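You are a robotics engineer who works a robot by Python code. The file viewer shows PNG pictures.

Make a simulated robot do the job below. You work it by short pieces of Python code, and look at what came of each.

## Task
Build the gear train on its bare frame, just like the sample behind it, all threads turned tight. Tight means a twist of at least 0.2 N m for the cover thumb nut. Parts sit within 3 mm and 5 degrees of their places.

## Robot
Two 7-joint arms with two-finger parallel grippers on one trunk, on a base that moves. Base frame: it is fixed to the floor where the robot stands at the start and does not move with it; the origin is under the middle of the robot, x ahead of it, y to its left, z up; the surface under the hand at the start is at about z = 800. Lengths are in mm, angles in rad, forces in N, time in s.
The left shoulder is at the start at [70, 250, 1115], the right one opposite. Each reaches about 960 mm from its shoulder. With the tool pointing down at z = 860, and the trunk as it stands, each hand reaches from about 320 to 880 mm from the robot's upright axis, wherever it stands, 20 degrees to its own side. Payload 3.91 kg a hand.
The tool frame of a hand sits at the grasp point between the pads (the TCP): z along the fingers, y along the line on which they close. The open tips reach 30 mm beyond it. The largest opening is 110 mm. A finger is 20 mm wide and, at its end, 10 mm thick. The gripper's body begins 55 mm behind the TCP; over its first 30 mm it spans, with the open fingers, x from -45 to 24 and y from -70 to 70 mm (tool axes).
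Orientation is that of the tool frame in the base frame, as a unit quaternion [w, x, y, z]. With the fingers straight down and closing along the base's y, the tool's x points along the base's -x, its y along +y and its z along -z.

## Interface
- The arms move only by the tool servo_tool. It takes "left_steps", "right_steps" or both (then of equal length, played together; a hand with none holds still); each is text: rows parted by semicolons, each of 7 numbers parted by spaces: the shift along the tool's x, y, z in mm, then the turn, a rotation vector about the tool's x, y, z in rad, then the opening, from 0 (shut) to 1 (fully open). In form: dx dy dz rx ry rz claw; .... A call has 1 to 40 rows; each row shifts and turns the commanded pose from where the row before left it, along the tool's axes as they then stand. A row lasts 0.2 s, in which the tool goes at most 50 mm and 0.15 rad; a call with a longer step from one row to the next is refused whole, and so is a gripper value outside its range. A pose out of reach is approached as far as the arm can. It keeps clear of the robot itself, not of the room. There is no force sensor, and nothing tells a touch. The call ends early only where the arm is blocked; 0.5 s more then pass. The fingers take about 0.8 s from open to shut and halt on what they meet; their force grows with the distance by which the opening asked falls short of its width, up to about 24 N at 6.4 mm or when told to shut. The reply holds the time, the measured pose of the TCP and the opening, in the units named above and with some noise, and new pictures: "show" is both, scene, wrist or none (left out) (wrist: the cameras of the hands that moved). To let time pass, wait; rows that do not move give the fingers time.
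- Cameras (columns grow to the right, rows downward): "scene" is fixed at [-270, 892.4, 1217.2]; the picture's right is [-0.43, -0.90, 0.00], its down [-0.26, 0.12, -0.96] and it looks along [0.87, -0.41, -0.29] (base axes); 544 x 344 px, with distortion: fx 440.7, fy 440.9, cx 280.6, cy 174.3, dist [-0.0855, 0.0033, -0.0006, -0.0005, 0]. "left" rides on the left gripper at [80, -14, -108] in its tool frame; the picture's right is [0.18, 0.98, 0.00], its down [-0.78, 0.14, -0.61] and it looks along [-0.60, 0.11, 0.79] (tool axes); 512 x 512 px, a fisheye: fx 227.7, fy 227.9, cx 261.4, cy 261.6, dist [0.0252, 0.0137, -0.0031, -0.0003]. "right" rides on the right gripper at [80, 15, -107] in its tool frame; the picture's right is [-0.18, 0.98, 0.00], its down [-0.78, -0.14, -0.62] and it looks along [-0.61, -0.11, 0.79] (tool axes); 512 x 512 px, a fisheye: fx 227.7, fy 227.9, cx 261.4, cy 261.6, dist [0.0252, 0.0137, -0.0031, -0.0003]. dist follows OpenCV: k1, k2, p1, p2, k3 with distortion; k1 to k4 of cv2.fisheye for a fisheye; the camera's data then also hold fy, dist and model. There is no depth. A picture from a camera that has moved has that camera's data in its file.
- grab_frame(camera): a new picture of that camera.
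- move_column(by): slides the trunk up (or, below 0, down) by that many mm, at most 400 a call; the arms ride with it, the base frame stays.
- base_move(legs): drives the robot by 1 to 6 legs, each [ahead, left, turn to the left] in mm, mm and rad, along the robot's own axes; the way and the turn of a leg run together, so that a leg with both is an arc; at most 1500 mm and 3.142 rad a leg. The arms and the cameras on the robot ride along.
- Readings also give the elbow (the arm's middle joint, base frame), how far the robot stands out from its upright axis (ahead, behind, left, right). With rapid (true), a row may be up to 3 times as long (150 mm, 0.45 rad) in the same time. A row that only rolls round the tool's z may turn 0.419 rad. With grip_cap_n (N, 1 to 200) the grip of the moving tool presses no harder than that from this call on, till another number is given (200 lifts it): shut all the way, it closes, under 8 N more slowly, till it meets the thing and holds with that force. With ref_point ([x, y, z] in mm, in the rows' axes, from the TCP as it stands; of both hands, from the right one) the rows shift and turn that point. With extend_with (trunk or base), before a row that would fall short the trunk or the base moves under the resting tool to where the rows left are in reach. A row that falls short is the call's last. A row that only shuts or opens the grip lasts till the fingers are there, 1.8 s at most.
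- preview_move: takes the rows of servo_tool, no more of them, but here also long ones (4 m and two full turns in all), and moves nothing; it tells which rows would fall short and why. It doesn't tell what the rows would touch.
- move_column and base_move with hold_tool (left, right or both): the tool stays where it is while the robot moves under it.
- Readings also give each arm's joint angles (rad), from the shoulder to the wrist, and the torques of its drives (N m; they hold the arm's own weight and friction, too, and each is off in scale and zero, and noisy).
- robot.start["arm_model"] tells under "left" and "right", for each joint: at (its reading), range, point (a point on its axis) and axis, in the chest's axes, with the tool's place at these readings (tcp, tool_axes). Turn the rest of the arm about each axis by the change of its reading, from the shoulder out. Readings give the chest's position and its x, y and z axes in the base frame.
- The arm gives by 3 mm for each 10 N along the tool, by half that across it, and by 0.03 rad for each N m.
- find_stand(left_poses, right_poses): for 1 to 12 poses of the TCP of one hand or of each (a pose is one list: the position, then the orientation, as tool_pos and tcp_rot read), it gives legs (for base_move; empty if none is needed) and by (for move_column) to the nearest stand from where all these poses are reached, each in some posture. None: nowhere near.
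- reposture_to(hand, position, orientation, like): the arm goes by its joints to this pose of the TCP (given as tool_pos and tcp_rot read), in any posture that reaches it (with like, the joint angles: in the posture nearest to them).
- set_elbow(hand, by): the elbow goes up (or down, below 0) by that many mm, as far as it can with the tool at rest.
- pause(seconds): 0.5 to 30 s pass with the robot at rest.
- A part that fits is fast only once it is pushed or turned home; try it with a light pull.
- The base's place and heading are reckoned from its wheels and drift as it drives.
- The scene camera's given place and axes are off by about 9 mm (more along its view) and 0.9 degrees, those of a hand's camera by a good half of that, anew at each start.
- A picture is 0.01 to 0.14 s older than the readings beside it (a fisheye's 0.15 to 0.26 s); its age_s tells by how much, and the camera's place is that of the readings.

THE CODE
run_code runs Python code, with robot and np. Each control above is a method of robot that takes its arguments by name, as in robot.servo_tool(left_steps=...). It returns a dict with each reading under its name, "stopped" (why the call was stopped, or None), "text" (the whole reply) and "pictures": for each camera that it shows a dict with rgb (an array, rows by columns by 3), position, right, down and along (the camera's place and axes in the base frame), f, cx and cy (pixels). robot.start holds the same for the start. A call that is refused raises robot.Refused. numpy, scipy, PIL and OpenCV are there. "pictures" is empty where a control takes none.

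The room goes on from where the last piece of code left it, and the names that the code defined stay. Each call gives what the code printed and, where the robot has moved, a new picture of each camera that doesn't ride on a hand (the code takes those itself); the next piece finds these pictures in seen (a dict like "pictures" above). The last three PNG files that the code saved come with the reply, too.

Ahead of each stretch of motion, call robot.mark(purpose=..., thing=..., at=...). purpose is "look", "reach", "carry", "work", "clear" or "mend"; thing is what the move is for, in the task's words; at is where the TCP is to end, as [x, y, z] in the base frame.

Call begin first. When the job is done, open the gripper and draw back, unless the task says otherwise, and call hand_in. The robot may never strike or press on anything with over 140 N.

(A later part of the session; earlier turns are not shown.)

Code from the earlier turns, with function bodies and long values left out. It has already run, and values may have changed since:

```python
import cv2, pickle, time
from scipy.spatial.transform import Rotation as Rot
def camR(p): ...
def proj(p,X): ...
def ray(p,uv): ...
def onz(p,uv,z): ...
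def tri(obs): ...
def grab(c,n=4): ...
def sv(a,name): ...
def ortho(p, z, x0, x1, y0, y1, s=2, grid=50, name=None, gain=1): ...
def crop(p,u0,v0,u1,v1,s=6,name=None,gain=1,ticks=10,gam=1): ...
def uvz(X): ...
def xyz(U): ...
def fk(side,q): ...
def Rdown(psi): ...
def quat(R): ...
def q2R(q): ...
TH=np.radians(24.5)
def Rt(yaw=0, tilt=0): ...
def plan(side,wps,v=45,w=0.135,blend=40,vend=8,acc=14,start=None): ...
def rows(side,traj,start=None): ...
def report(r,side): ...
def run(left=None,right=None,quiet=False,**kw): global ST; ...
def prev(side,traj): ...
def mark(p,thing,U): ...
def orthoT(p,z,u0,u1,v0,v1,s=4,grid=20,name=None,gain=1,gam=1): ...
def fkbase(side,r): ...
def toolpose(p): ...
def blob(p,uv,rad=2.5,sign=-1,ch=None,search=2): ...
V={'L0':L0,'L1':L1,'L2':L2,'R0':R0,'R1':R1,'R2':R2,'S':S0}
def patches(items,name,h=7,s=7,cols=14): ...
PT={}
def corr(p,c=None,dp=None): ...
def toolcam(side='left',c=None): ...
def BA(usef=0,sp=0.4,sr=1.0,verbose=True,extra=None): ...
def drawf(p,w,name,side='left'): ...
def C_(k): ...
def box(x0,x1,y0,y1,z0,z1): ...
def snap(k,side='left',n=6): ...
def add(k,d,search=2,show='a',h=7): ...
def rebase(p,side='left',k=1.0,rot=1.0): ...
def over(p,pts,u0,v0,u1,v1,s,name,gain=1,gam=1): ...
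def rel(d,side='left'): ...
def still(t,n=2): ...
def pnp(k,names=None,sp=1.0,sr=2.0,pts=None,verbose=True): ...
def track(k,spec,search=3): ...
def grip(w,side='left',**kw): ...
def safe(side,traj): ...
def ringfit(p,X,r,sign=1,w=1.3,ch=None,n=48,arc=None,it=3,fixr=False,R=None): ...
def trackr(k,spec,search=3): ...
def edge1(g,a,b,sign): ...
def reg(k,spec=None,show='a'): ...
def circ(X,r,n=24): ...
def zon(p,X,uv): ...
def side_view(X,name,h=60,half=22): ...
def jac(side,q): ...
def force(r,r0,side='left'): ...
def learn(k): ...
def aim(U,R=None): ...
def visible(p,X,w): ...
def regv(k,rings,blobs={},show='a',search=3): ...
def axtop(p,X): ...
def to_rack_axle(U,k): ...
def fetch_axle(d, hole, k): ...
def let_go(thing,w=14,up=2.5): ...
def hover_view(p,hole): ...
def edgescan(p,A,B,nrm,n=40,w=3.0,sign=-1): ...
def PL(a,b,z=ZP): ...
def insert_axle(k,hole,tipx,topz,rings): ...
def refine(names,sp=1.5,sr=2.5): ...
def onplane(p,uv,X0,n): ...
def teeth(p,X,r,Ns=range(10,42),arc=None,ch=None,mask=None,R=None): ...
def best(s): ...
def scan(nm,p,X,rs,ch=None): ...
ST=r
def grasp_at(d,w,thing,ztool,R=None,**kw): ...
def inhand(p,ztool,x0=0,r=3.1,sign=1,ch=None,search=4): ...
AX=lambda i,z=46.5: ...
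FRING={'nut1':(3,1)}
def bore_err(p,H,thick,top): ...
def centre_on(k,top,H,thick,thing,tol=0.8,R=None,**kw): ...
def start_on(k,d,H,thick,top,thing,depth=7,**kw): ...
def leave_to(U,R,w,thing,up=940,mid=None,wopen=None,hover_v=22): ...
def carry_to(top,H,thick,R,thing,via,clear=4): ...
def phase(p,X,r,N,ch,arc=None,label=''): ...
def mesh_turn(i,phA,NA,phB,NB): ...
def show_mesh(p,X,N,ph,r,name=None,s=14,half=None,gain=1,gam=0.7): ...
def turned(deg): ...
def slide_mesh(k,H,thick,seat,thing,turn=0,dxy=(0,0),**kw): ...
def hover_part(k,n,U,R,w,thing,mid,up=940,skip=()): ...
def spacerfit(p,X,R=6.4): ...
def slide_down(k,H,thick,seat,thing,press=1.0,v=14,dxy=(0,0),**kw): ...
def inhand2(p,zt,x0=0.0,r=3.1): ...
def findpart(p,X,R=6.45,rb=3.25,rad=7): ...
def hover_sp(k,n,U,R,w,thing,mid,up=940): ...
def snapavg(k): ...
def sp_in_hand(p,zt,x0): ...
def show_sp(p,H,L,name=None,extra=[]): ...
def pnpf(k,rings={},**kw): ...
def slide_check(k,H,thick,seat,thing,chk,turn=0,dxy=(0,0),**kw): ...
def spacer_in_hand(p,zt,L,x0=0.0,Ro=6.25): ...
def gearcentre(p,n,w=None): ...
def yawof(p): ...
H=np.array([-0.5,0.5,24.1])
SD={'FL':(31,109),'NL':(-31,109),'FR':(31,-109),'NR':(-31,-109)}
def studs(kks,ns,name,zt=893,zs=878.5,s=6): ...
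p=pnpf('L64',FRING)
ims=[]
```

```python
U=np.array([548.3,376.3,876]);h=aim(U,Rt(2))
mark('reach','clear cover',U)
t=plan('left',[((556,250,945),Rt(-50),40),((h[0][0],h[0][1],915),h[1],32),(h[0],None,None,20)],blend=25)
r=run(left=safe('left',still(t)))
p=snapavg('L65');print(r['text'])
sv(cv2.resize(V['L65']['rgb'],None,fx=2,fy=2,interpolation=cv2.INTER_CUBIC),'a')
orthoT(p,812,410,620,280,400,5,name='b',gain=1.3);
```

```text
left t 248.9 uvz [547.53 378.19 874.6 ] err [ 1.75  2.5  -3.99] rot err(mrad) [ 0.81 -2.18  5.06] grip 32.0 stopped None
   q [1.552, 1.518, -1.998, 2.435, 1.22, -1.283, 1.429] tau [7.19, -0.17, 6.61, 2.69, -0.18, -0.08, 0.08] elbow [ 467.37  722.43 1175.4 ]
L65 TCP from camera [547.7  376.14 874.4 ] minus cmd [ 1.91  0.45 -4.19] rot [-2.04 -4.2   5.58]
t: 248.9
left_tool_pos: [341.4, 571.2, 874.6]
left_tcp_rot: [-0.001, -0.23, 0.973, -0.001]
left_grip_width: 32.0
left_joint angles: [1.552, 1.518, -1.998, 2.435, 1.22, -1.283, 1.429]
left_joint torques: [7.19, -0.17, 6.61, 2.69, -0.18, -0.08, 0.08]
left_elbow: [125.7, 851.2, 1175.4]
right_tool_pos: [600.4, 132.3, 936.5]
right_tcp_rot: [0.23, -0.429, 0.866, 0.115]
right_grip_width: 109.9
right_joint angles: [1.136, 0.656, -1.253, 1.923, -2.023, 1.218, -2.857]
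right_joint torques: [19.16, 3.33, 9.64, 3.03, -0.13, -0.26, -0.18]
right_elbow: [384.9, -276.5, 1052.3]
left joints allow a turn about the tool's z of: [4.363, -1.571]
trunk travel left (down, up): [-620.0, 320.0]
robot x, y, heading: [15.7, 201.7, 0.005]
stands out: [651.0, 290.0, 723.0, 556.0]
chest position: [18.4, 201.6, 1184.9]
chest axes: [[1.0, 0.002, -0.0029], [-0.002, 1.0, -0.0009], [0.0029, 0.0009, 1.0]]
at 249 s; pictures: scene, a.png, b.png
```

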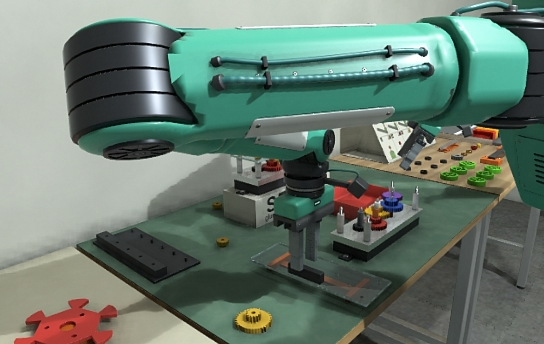

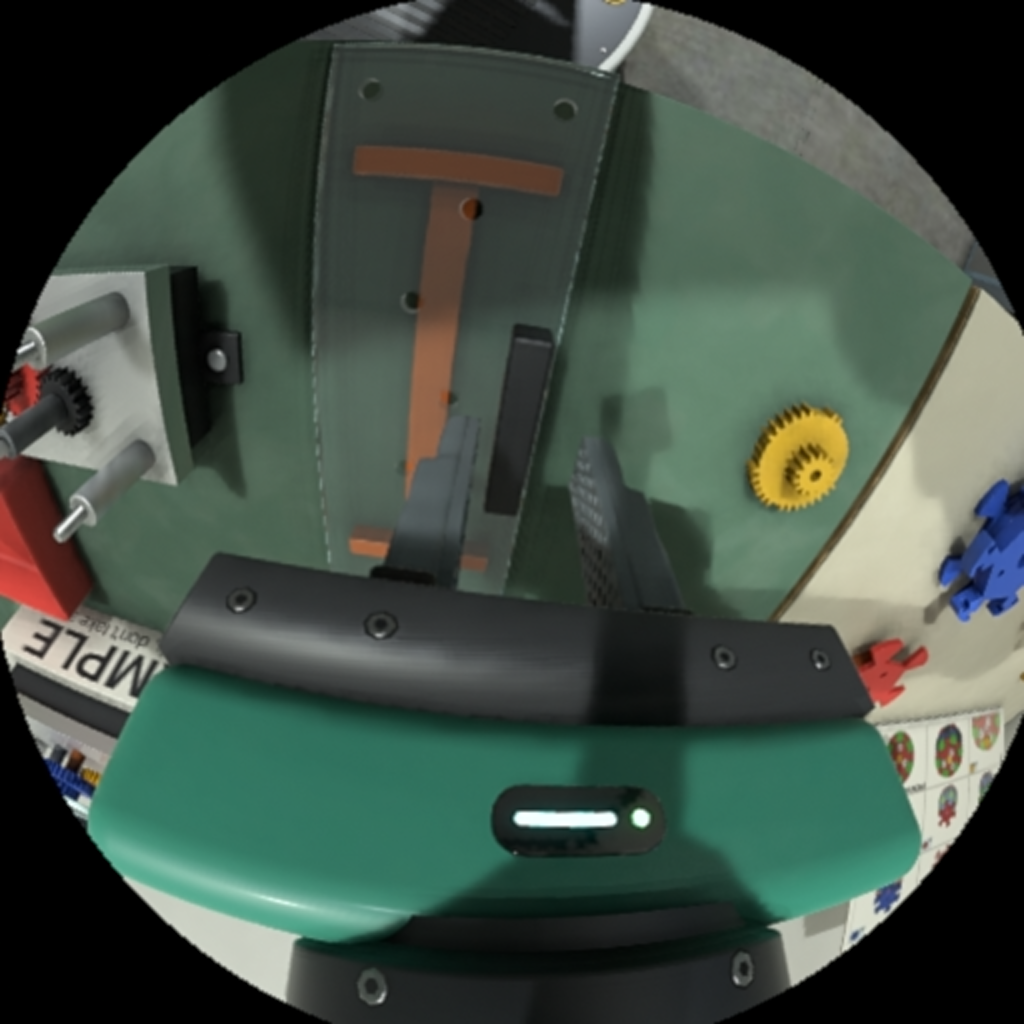

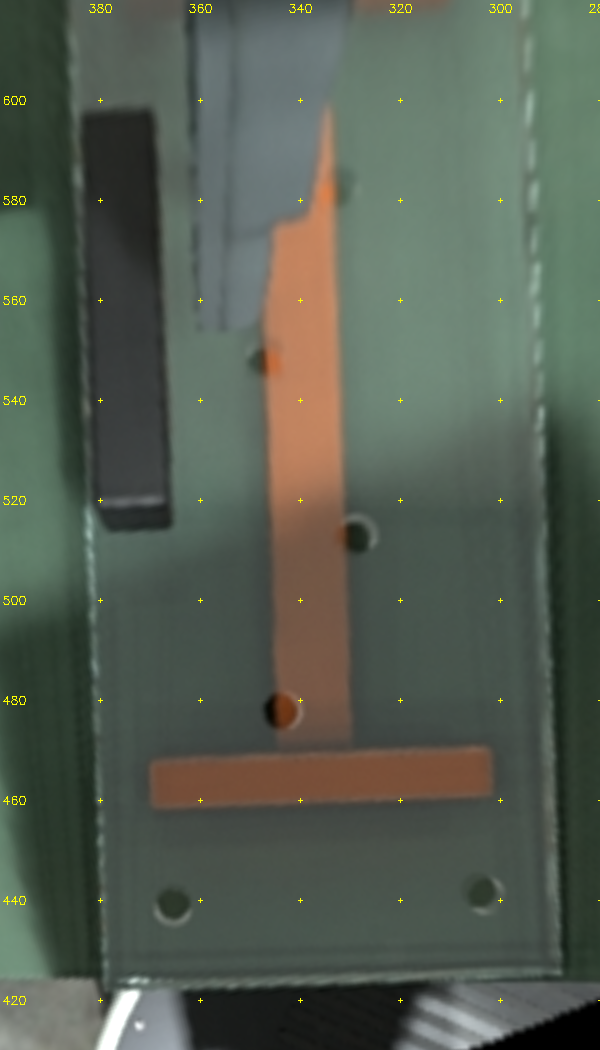

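```python
e=-0.0066
def toPL(X):
    u=uvz(X)-[547.12,109.47,0];return np.array([u[0]*np.cos(e)+u[1]*np.sin(e),-u[0]*np.sin(e)+u[1]*np.cos(e)])
CH={n:np.array(v,float) for n,v in SD.items()}
for i in range(1,6): CH['h%d'%i]=toPL(PT['h%d'%i])
print(CH)
def Rz(a): return Rot.from_rotvec([0,0,a]).as_matrix()
cv0=(xyz([549.0,338.0,812]),Rz(TH+np.radians(92.0)))
def CVp(cv,a,b,z=0): return cv[0]+cv[1]@[a,b,z]
def holes(p,cv,ns,z=0,r=3.3,verbose=True):
    out={}
    for n in ns:
        X=CVp(cv,*CH[n],z);Z,rr,er=ringfit(p,X,r,0,w=0.9,R=cv[1]);out[n]=proj(p,Z)
        if verbose: print(n,np.round(cv[1].T@(Z-X),2),'r %.2f rms %.2f'%(rr,er))
    return out
def showcv(p,cv,ns,name,z=0,r=3.3,s=10,half=12,gain=1.8,extra=None):
    ims=[]
    for n in ns:
        X=CVp(cv,*CH[n],z);c=proj(p,X);a=np.linspace(0,2*np.pi,20,endpoint=False)
        pts=[X+r*np.c_[np.cos(a),np.sin(a),0*a]@cv[1].T]+(extra(n) if extra else [])
        ims.append(over(p,pts,int(c[0])-half,int(c[1])-half,int(c[0])+half,int(c[1])+half,s,None,gain))
    im=np.hstack(ims)
    if name: sv(im,name)
    return im
p=C_('L65');o=holes(p,cv0,['FL','NL','h1','h2','h3'])
showcv(p,cv0,['FL','NL','h1','h2','h3'],'a');
orthoT(p,832.7,500,600,355,395,12,grid=10,name='b',gain=1.8);
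```

```text
{'FL': array([ 31., 109.]), 'NL': array([-31., 109.]), 'FR': array([  31., -109.]), 'NR': array([ -31., -109.]), 'h1': array([ 8.09, 70.91]), 'h2': array([-8.06, 36.64]), 'h3': array([8.56, 0.92]), 'h4': array([ -6.84, -31.95]), 'h5': array([  8.54, -64.9 ])}
FL [ 0.19 -0.31  0.  ] r 3.06 rms 0.14
NL [ 0.41 -0.29  0.  ] r 2.81 rms 0.21
h1 [ 0.36 -0.01  0.  ] r 3.33 rms 0.13
h2 [0.31 0.01 0.  ] r 2.87 rms 0.27
h3 [ 0.37 -0.01  0.  ] r 2.93 rms 0.27
at 249 s; pictures: a.png, b.png
```

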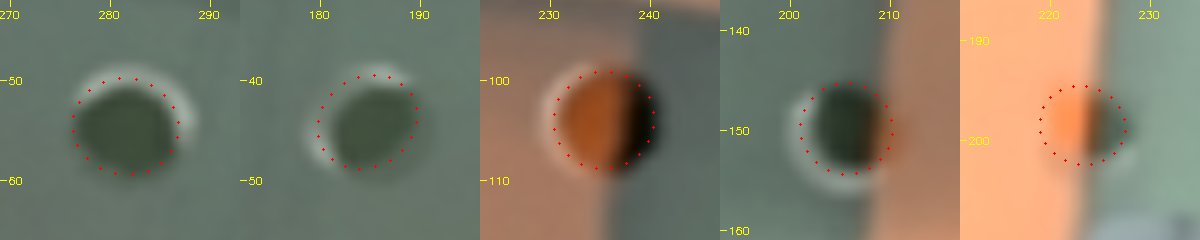

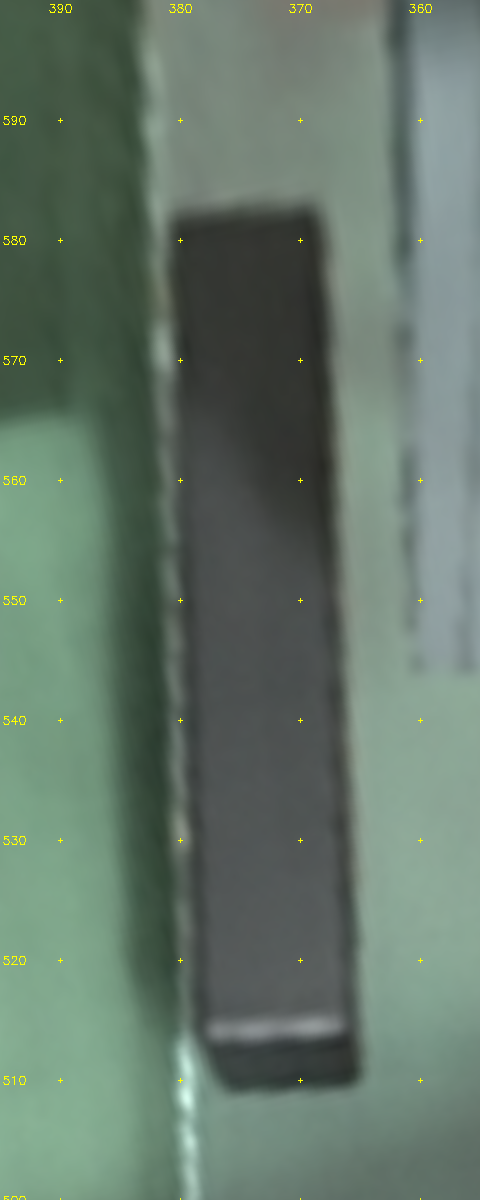

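```python
p=C_('L65');print(yawof(p))
d=np.array([548.8,373.1,847.8])-uvz(p['T']);print(d)
Rg=turned(2.0-yawof(p))
mark('reach','clear cover',uvz(p['T'])+d)
run(left=safe('left',still(plan('left',[(rel([d[0],d[1],-8]),Rg,None),(rel(d),None,22)],v=12,blend=4,vend=5),1)),quiet=True)
r=grip(0)
p=snapavg('L66')
o=holes(p,cv0,['FL','NL','h1','h2'])
showcv(p,cv0,['FL','NL','h1','h2'],'a',half=14)
sv(cv2.resize(V['L66']['rgb'],None,fx=2,fy=2,interpolation=cv2.INTER_CUBIC),'b')
```

```text
2.1283154410098866
[  1.18  -4.07 -26.7 ]
left t 250.6 uvz [548.33 373.43 848.6 ] err [ 1.36  1.81 -3.29] rot err(mrad) [ 2.36 -4.54  1.  ] grip 13.5 stopped None
   q [1.492, 1.47, -2.026, 2.402, 1.15, -1.227, 1.464] tau [8.69, 0.68, 6.83, 2.84, 0.02, -0.19, 0.03] elbow [ 483.08  712.3  1171.2 ]
L66 TCP from camera [548.65 372.01 847.03] minus cmd [ 1.68  0.38 -4.86] rot [ 2.88 -6.03  1.3 ]
FL [0.31 0.04 0.  ] r 2.97 rms 0.15
NL [0.5  0.12 0.  ] r 2.61 rms 0.27
h1 [0.31 0.38 0.  ] r 3.39 rms 0.12
h2 [0.24 0.43 0.  ] r 3.00 rms 0.16
at 251 s; pictures: scene, a.png, b.png
```

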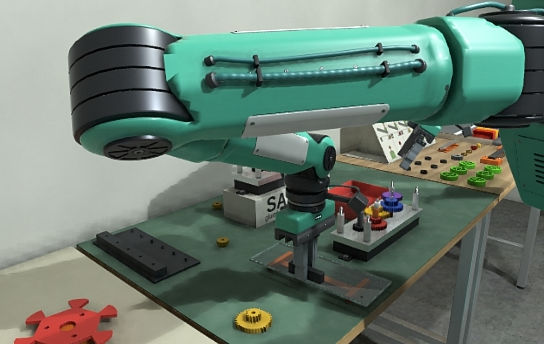

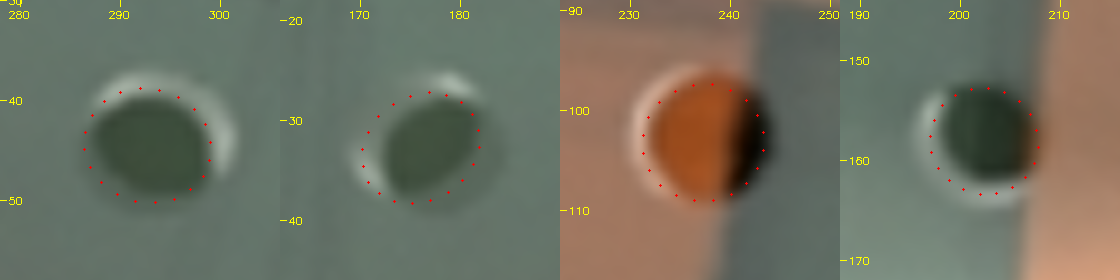

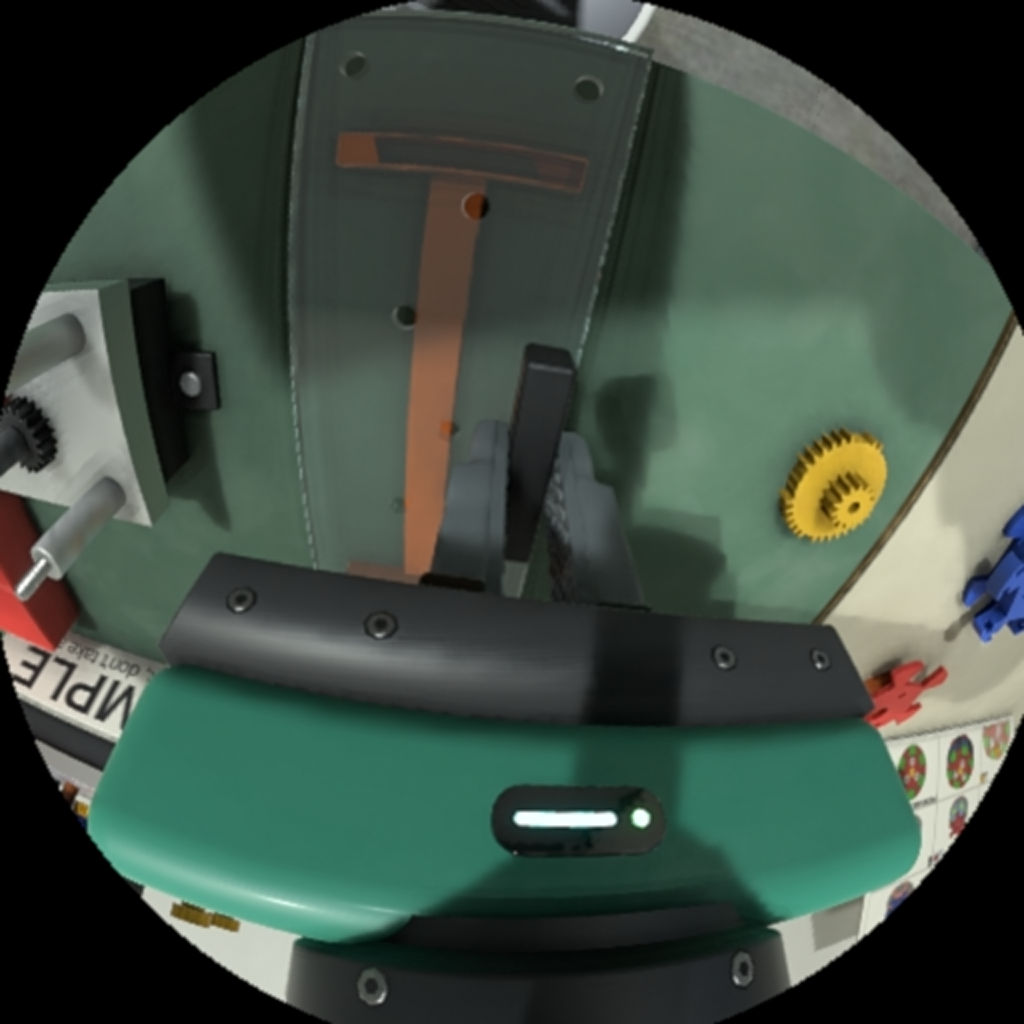

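```python
p=C_('L66');cvS=(CVp(cv0,0.33,0.25),cv0[1])
CVH0=(p['R'].T@(cvS[0]-p['T']),p['R'].T@cvS[1]);print(CVH0)
o66=holes(p,cvS,['FL','NL','h1','h2'],verbose=False)
mark('carry','clear cover',rel([0,0,40]))
r=run(left=safe('left',still(plan('left',[(rel([0,0,40]),None,None,22)],vend=10,acc=8),1)))
p=snapavg('L67')
def cvof(p,h): return (p['T']+p['R']@h[0],p['R']@h[1])
o=holes(p,cvof(p,CVH0),['FL','NL','h1','h2'])
showcv(p,cvof(p,CVH0),['FL','NL','h1','h2'],'a',half=14)
sv(cv2.resize(V['L67']['rgb'],None,fx=2,fy=2,interpolation=cv2.INTER_CUBIC),'b')
```

```text
(array([  0.86, -34.41,  35.8 ]), array([[ 0.,  1., -0.],
       [ 1., -0.,  0.],
       [ 0., -0., -1.]]))
left t 251.7 uvz [548.95 375.02 888.3 ] err [ 1.98  3.4  -3.59] rot err(mrad) [ 4.32 -4.94  1.  ] grip 13.5 stopped None
   q [1.55, 1.517, -1.95, 2.449, 1.251, -1.323, 1.429] tau [7.82, -0.04, 7.4, 2.43, -0.01, -0.19, 0.11] elbow [ 466.85  724.43 1176.8 ]
L67 TCP from camera [548.9  373.22 887.88] minus cmd [ 1.93  1.59 -4.01] rot [ 5.43 -7.41  1.24]
FL [ 0.16 -0.23  0.  ] r 2.96 rms 0.18
NL [ 0.22 -0.03 -0.  ] r 2.61 rms 0.28
h1 [0.22 0.11 0.  ] r 3.49 rms 0.09
h2 [0.11 0.22 0.  ] r 3.11 rms 0.15
at 252 s; pictures: scene, a.png, b.png
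```

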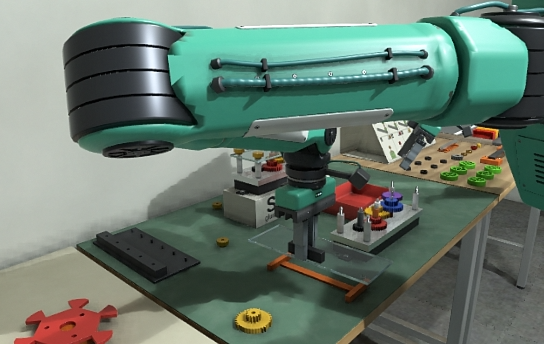

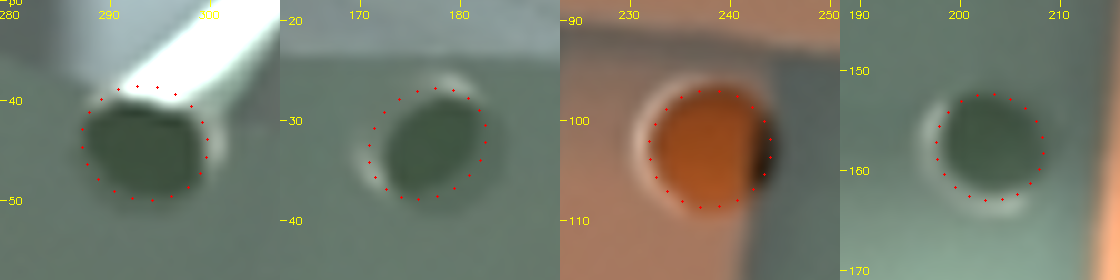

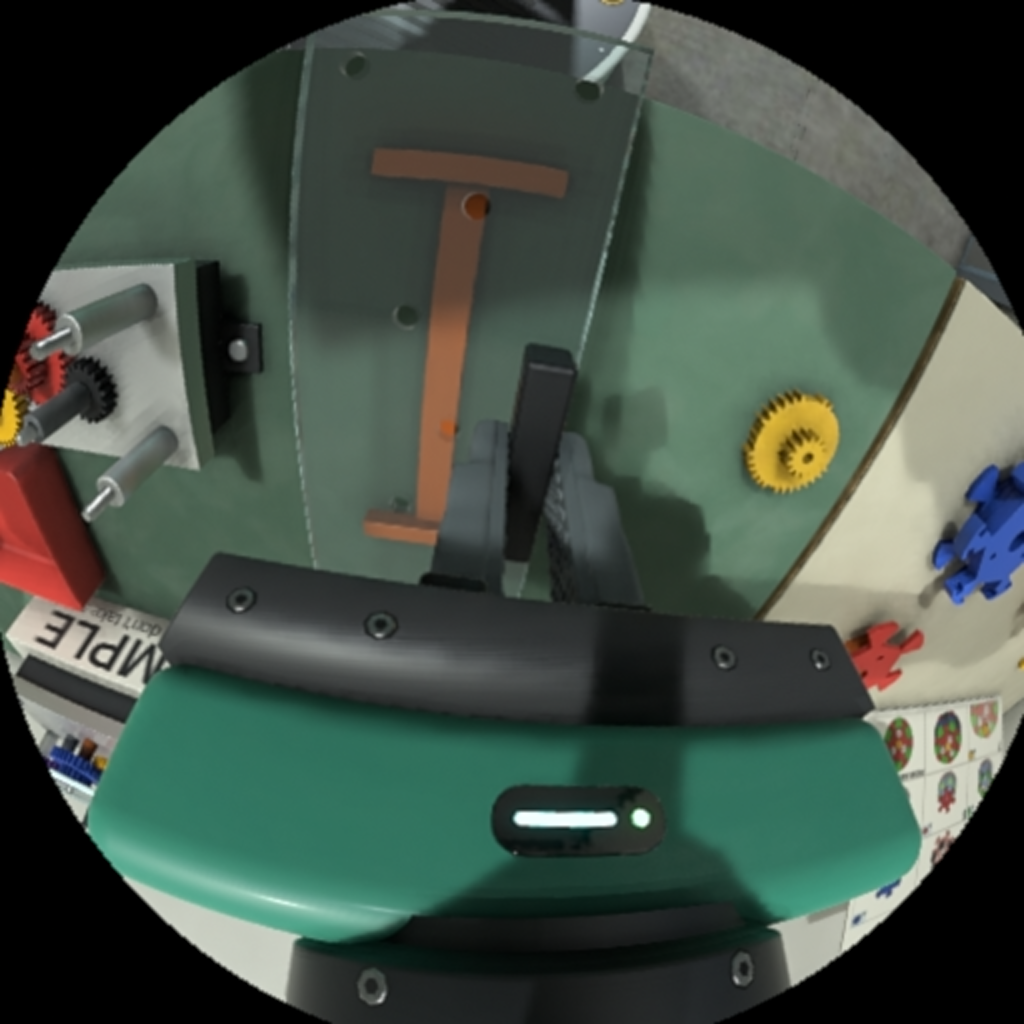

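```python
np.set_printoptions(precision=4,suppress=True);print(CVH0[1]);np.set_printoptions(precision=2,suppress=True)
CVH=(CVH0[0]+CVH0[1]@[0.17,0,0],CVH0[1])
RF=Rz(TH+e)
Rtool=RF@CVH[1].T;T=PL(0,0,902)-Rtool@CVH[0];U=uvz(T);print(U)
h=aim(U,Rtool);c=rel([0,0,0])
mark('carry','clear cover',U)
t=plan('left',[((c[0]+6,c[1],954),None,None,30),((h[0][0],h[0][1],956),h[1],None,32),(h[0],None,None,10)],w=0.11,blend=16,acc=9)
print(len(t))
r=run(left=safe('left',still(t)))
p=pnpf('L68',FRING)
sv(cv2.resize(V['L68']['rgb'],None,fx=2,fy=2,interpolation=cv2.INTER_CUBIC),'b')
cv=cvof(p,CVH)
for n in SD: print(n,uvz(PL(*SD[n],893)-CVp(cv,*SD[n],-2)))
o=holes(p,cv,['FL','NL','h1','h2'])
showcv(p,cv,['FL','NL','h1','h2'],'a',half=16,s=9,gain=1.3,extra=lambda n:[circ(PL(*CH[n],893 if n in SD else 885.4),2.2 if n in SD else 1.8)]);
```

```text
[[ 0.0043  1.     -0.0015]
 [ 1.     -0.0043  0.0005]
 [ 0.0005 -0.0015 -1.    ]]
[581.33 108.29 937.81]
19
left t 256.9 uvz [582.2  109.42 937.4 ] err [ 2.57  2.08 -3.98] rot err(mrad) [ 5.31 -4.53  0.18] grip 13.5 stopped None
   q [1.684, 0.693, -1.864, 2.115, 1.527, -1.335, 0.257] tau [21.13, -0.29, 9.43, -0.47, -0.1, -0.15, 0.03] elbow [ 651.3   465.31 1216.3 ]
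L68 pnp TCP [581.85 109.02 937.28] minus cmd [ 2.23  1.68 -4.1 ] tilt [ 3.04 -5.06  2.27] corr [ 0.72  1.68 -0.51  1.17  0.34  1.6 ] {'near': (39, 0.17), 'far': (17, 0.08), 'left': (16, 0.11)} 
FL [-0.7  -0.7  -6.38]
NL [-0.7  -0.8  -6.37]
FR [-0.36 -0.7  -6.55]
NR [-0.36 -0.8  -6.54]
FL [-0.   -0.16  0.  ] r 2.98 rms 0.12
NL [ 0.38  0.33 -0.  ] r 2.53 rms 0.40
h1 [-1.06  0.78  0.  ] r 3.36 rms 0.29
h2 [ 0.48 -0.62 -0.  ] r 3.00 rms 0.28
at 257 s; pictures: scene, b.png, a.png
```

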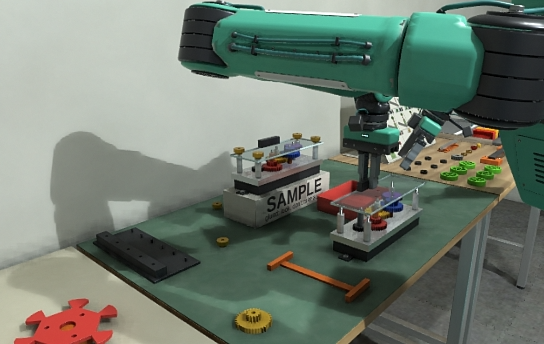

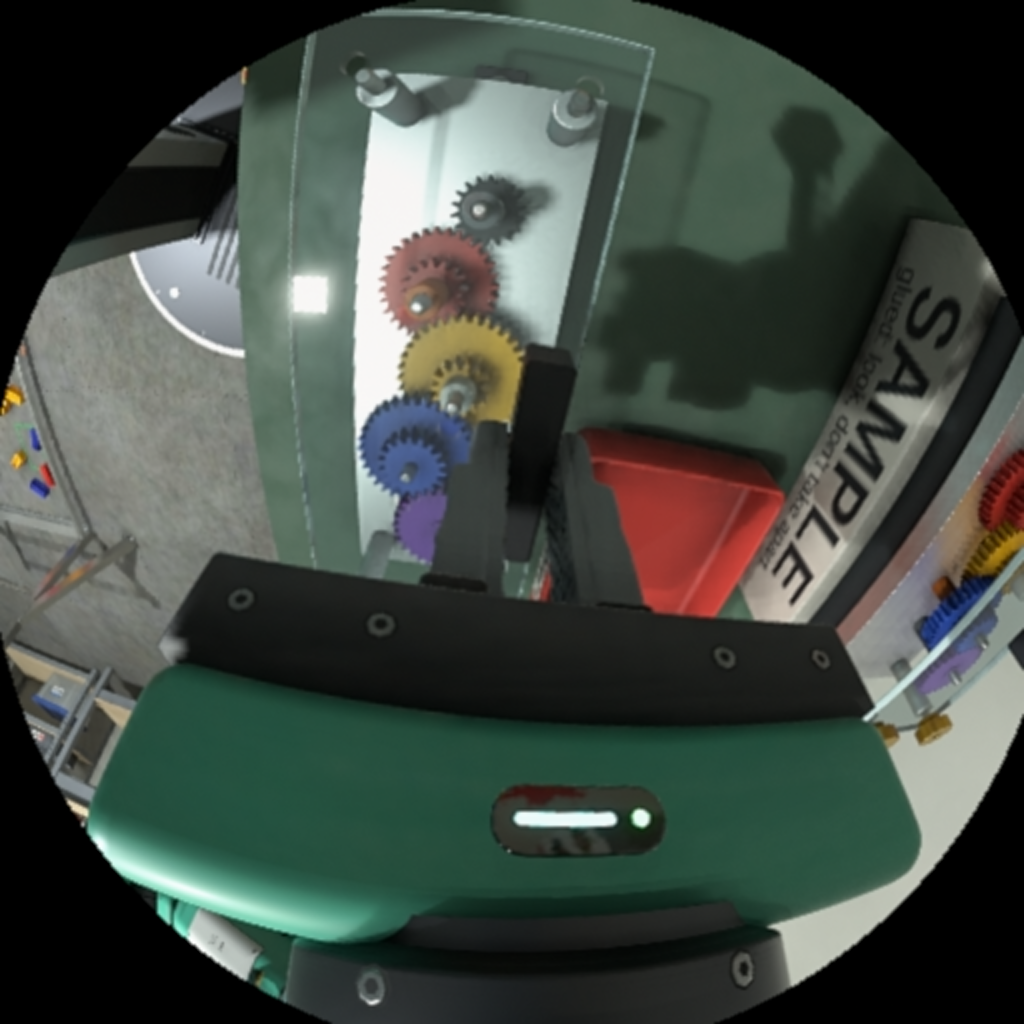

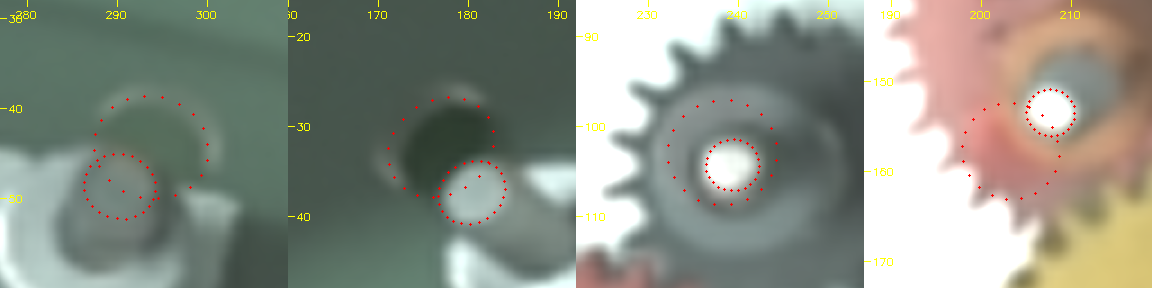

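```python
q0=grab('right',6)
r0=ST;d=np.array([-0.55,-0.75,-6.45])
mark('work','clear cover onto the studs',rel(d+[0,0,-5]))
r=run(left=still(plan('left',[(rel([d[0],d[1],d[2]+2]),turned(np.degrees(0.001)),None,4),(rel([d[0],d[1],d[2]-5]),None,None,3)],vend=3,blend=0.5)),quiet=True)
def cvcheck(k,r0):
    p=pnpf(k,FRING);cv=cvof(p,CVH);print('force',force(ST,r0))
    for n in SD: print(n,uvz(PL(*SD[n],893)-CVp(cv,*SD[n],-2)))
    showcv(p,cv,['FL','NL','h1','h2','h3','h4'],'a',half=14,s=8,gain=1.3,extra=lambda n:[circ(PL(*CH[n],893 if n in SD else 885.4),2.2 if n in SD else 1.8)])
    return p,cv
p,cv=cvcheck('L69',r0)
q=grab('right',6);sv(np.hstack([crop(q0,350,150,512,260,5),crop(q,350,150,512,260,5)]),'b')
```

```text
L69 pnp TCP [581.64 108.53 925.79] minus cmd [ 2.57  1.94 -4.14] tilt [ 3.19 -3.39  1.77] corr [-0.35  2.19  0.61  0.2   0.25 -0.3 ] {'near': (38, 0.13), 'far': (16, 0.05), 'left': (15, 0.1)} 
force [-1.54  0.31  1.45]
FL [-0.37 -0.21  5.09]
NL [-0.37 -0.28  4.99]
FR [-0.14 -0.21  4.95]
NR [-0.14 -0.28  4.85]
at 258 s; pictures: scene, a.png, b.png
```

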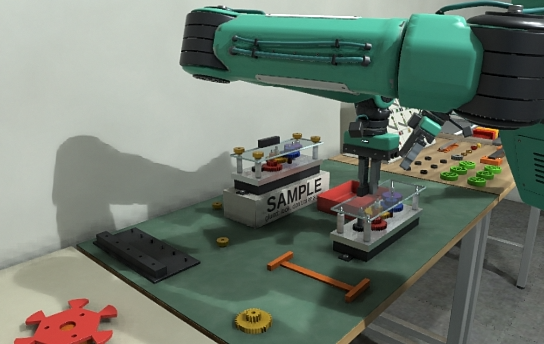

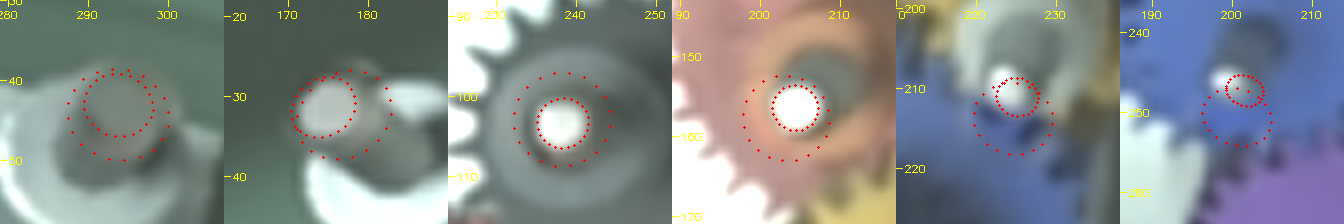

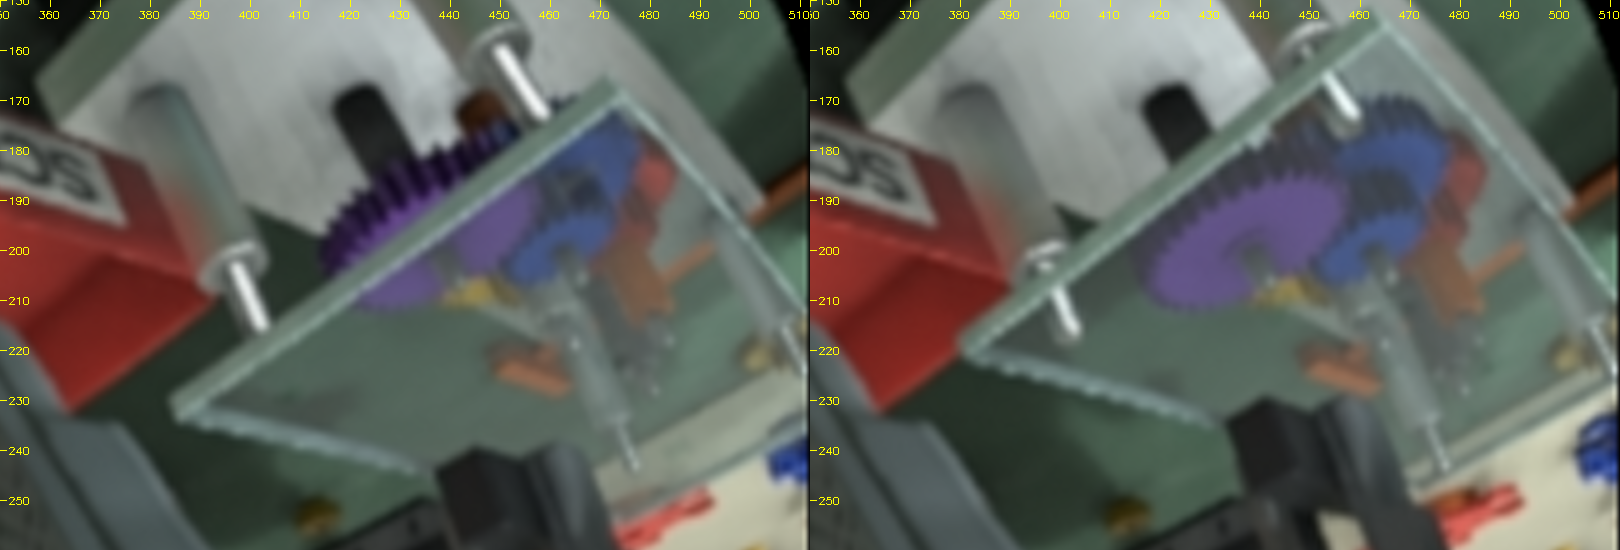

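```python
r0=ST
mark('work','clear cover down onto the posts',rel([0,0,-9.8]))
r=run(left=still(plan('left',[(rel([-0.3,-0.2,-9.8]),None,None,2.2)],vend=2,blend=0.5)),quiet=True)
p,cv=cvcheck('L70',r0)
q0=q;q=grab('right',6);sv(np.hstack([crop(q0,350,130,512,260,5),crop(q,350,130,512,260,5)]),'b')
sv(np.hstack([crop(V['L69'],130,0,340,300,3.5),crop(V['L70'],130,0,340,300,3.5)]),'c')
```

```text
L70 pnp TCP [581.54 108.22 916.1 ] minus cmd [ 2.77  1.84 -4.02] tilt [ 4.79 -4.9   0.63] corr [0.84 0.64 0.51 0.58 0.26 1.87] {'near': (36, 0.14), 'far': (16, 0.06), 'left': (13, 0.13)} 
force [ 0.24  0.58 -1.32]
FL [-0.45  0.03 14.6 ]
NL [-0.45 -0.11 14.6 ]
FR [ 0.02  0.02 14.82]
NR [ 0.02 -0.11 14.81]
at 260 s; pictures: scene, a.png, b.png, c.png
```

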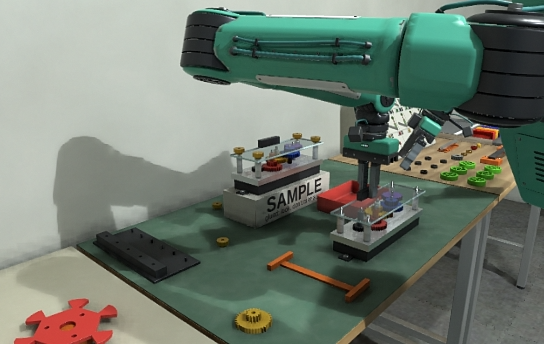

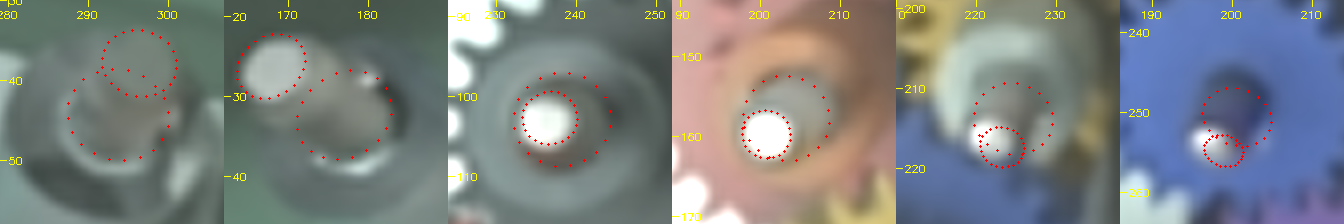

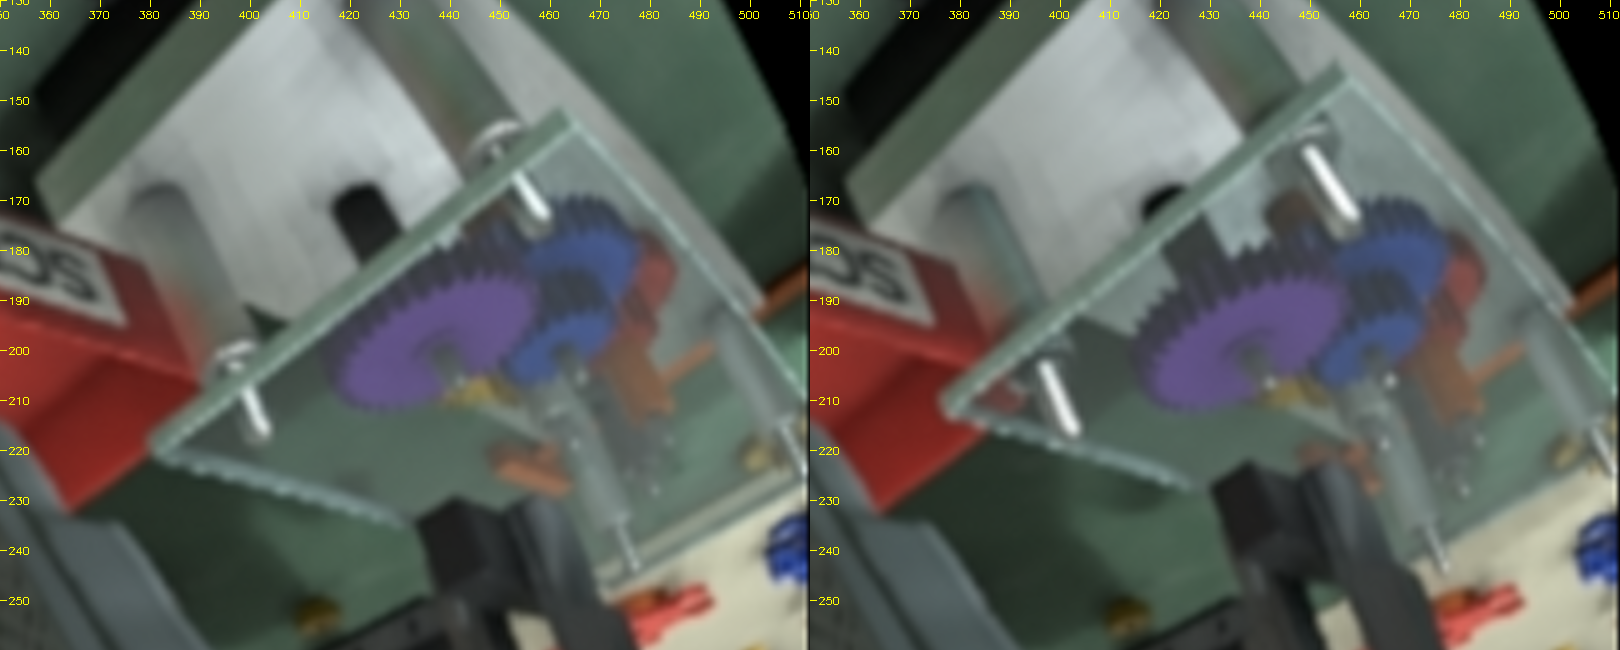

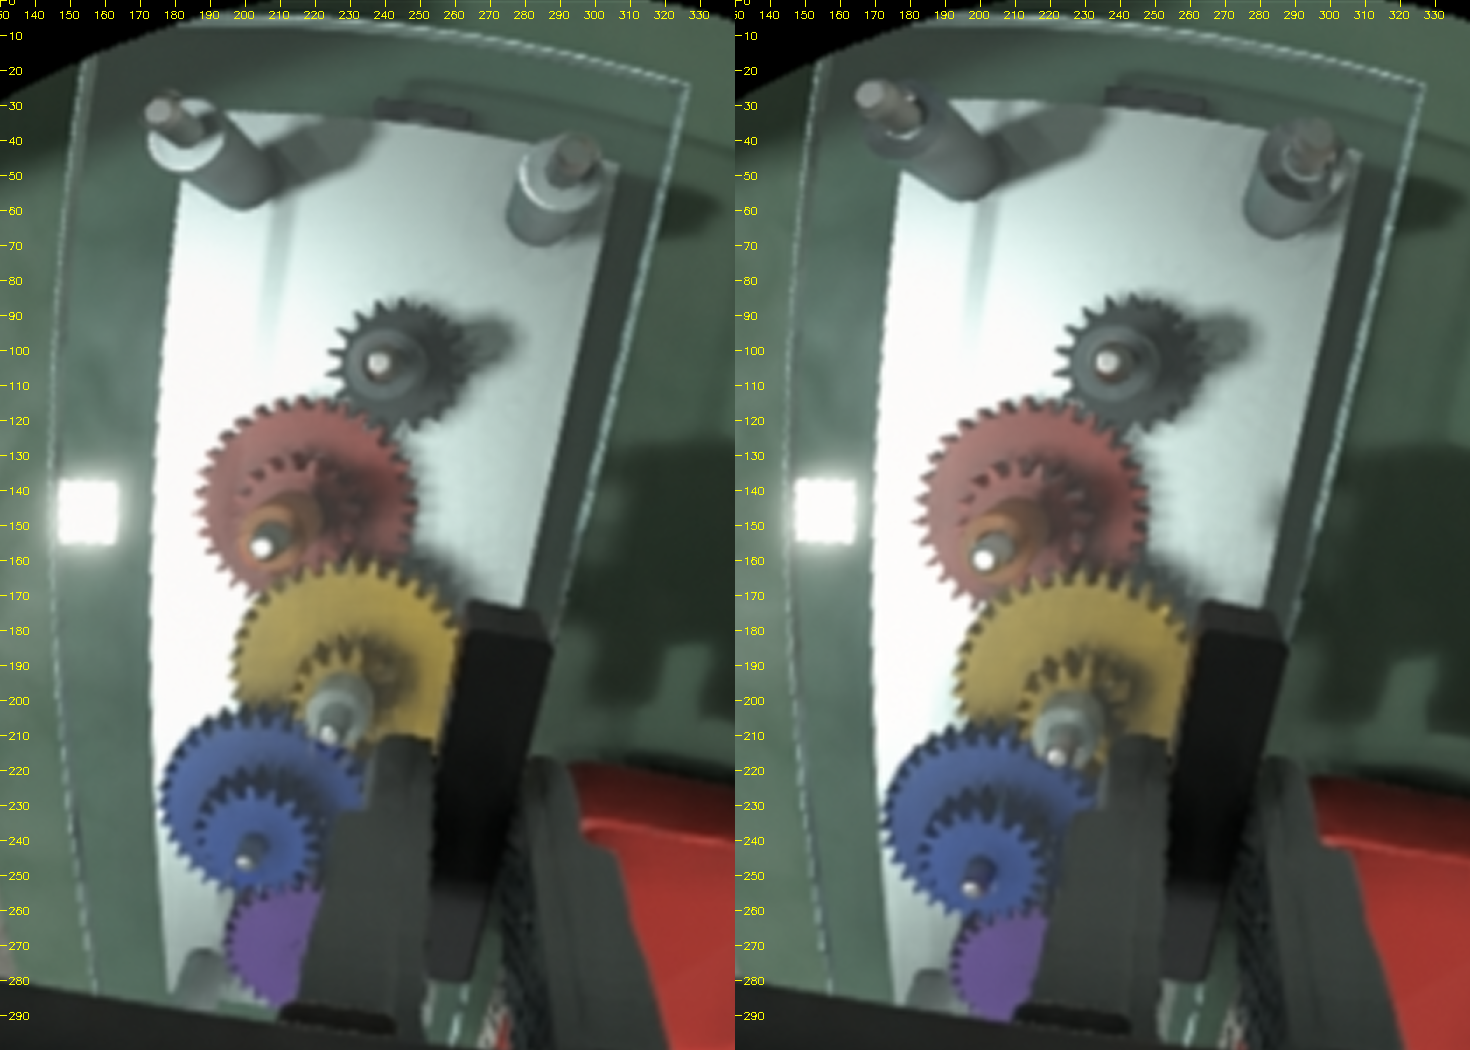

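```python
q=corr(grab('right',8));sv(cv2.resize(q['rgb'],None,fx=2,fy=2,interpolation=cv2.INTER_CUBIC),'a')
S=corr(grab('scene',8));crop(S,330,90,430,200,9,'b',1.2)
ims=[]
for kk,X in [('L54',PT['nut2']),('L45',PT['nut2']),('L27',PT['nut2']),('L34',PT['nut3']),('L70',PT['sNR']+[0,0,5]),('L50',PT['sNL'])]:
    p=C_(kk);c=proj(p,X);print(kk,c)
    ims.append(crop(p,int(c[0])-28,int(c[1])-28,int(c[0])+28,int(c[1])+28,7,gain=1.2))
sv(np.vstack([np.hstack(ims[:3]),np.hstack(ims[3:])]),'c')
```

```text
L54 [ 79.02 262.84]
L45 [375.19 144.84]
L27 [160.72 200.83]
L34 [252.46 305.45]
L70 [448.21 394.08]
L50 [316.01 499.51]
at 260 s; pictures: a.png, b.png, c.png
```

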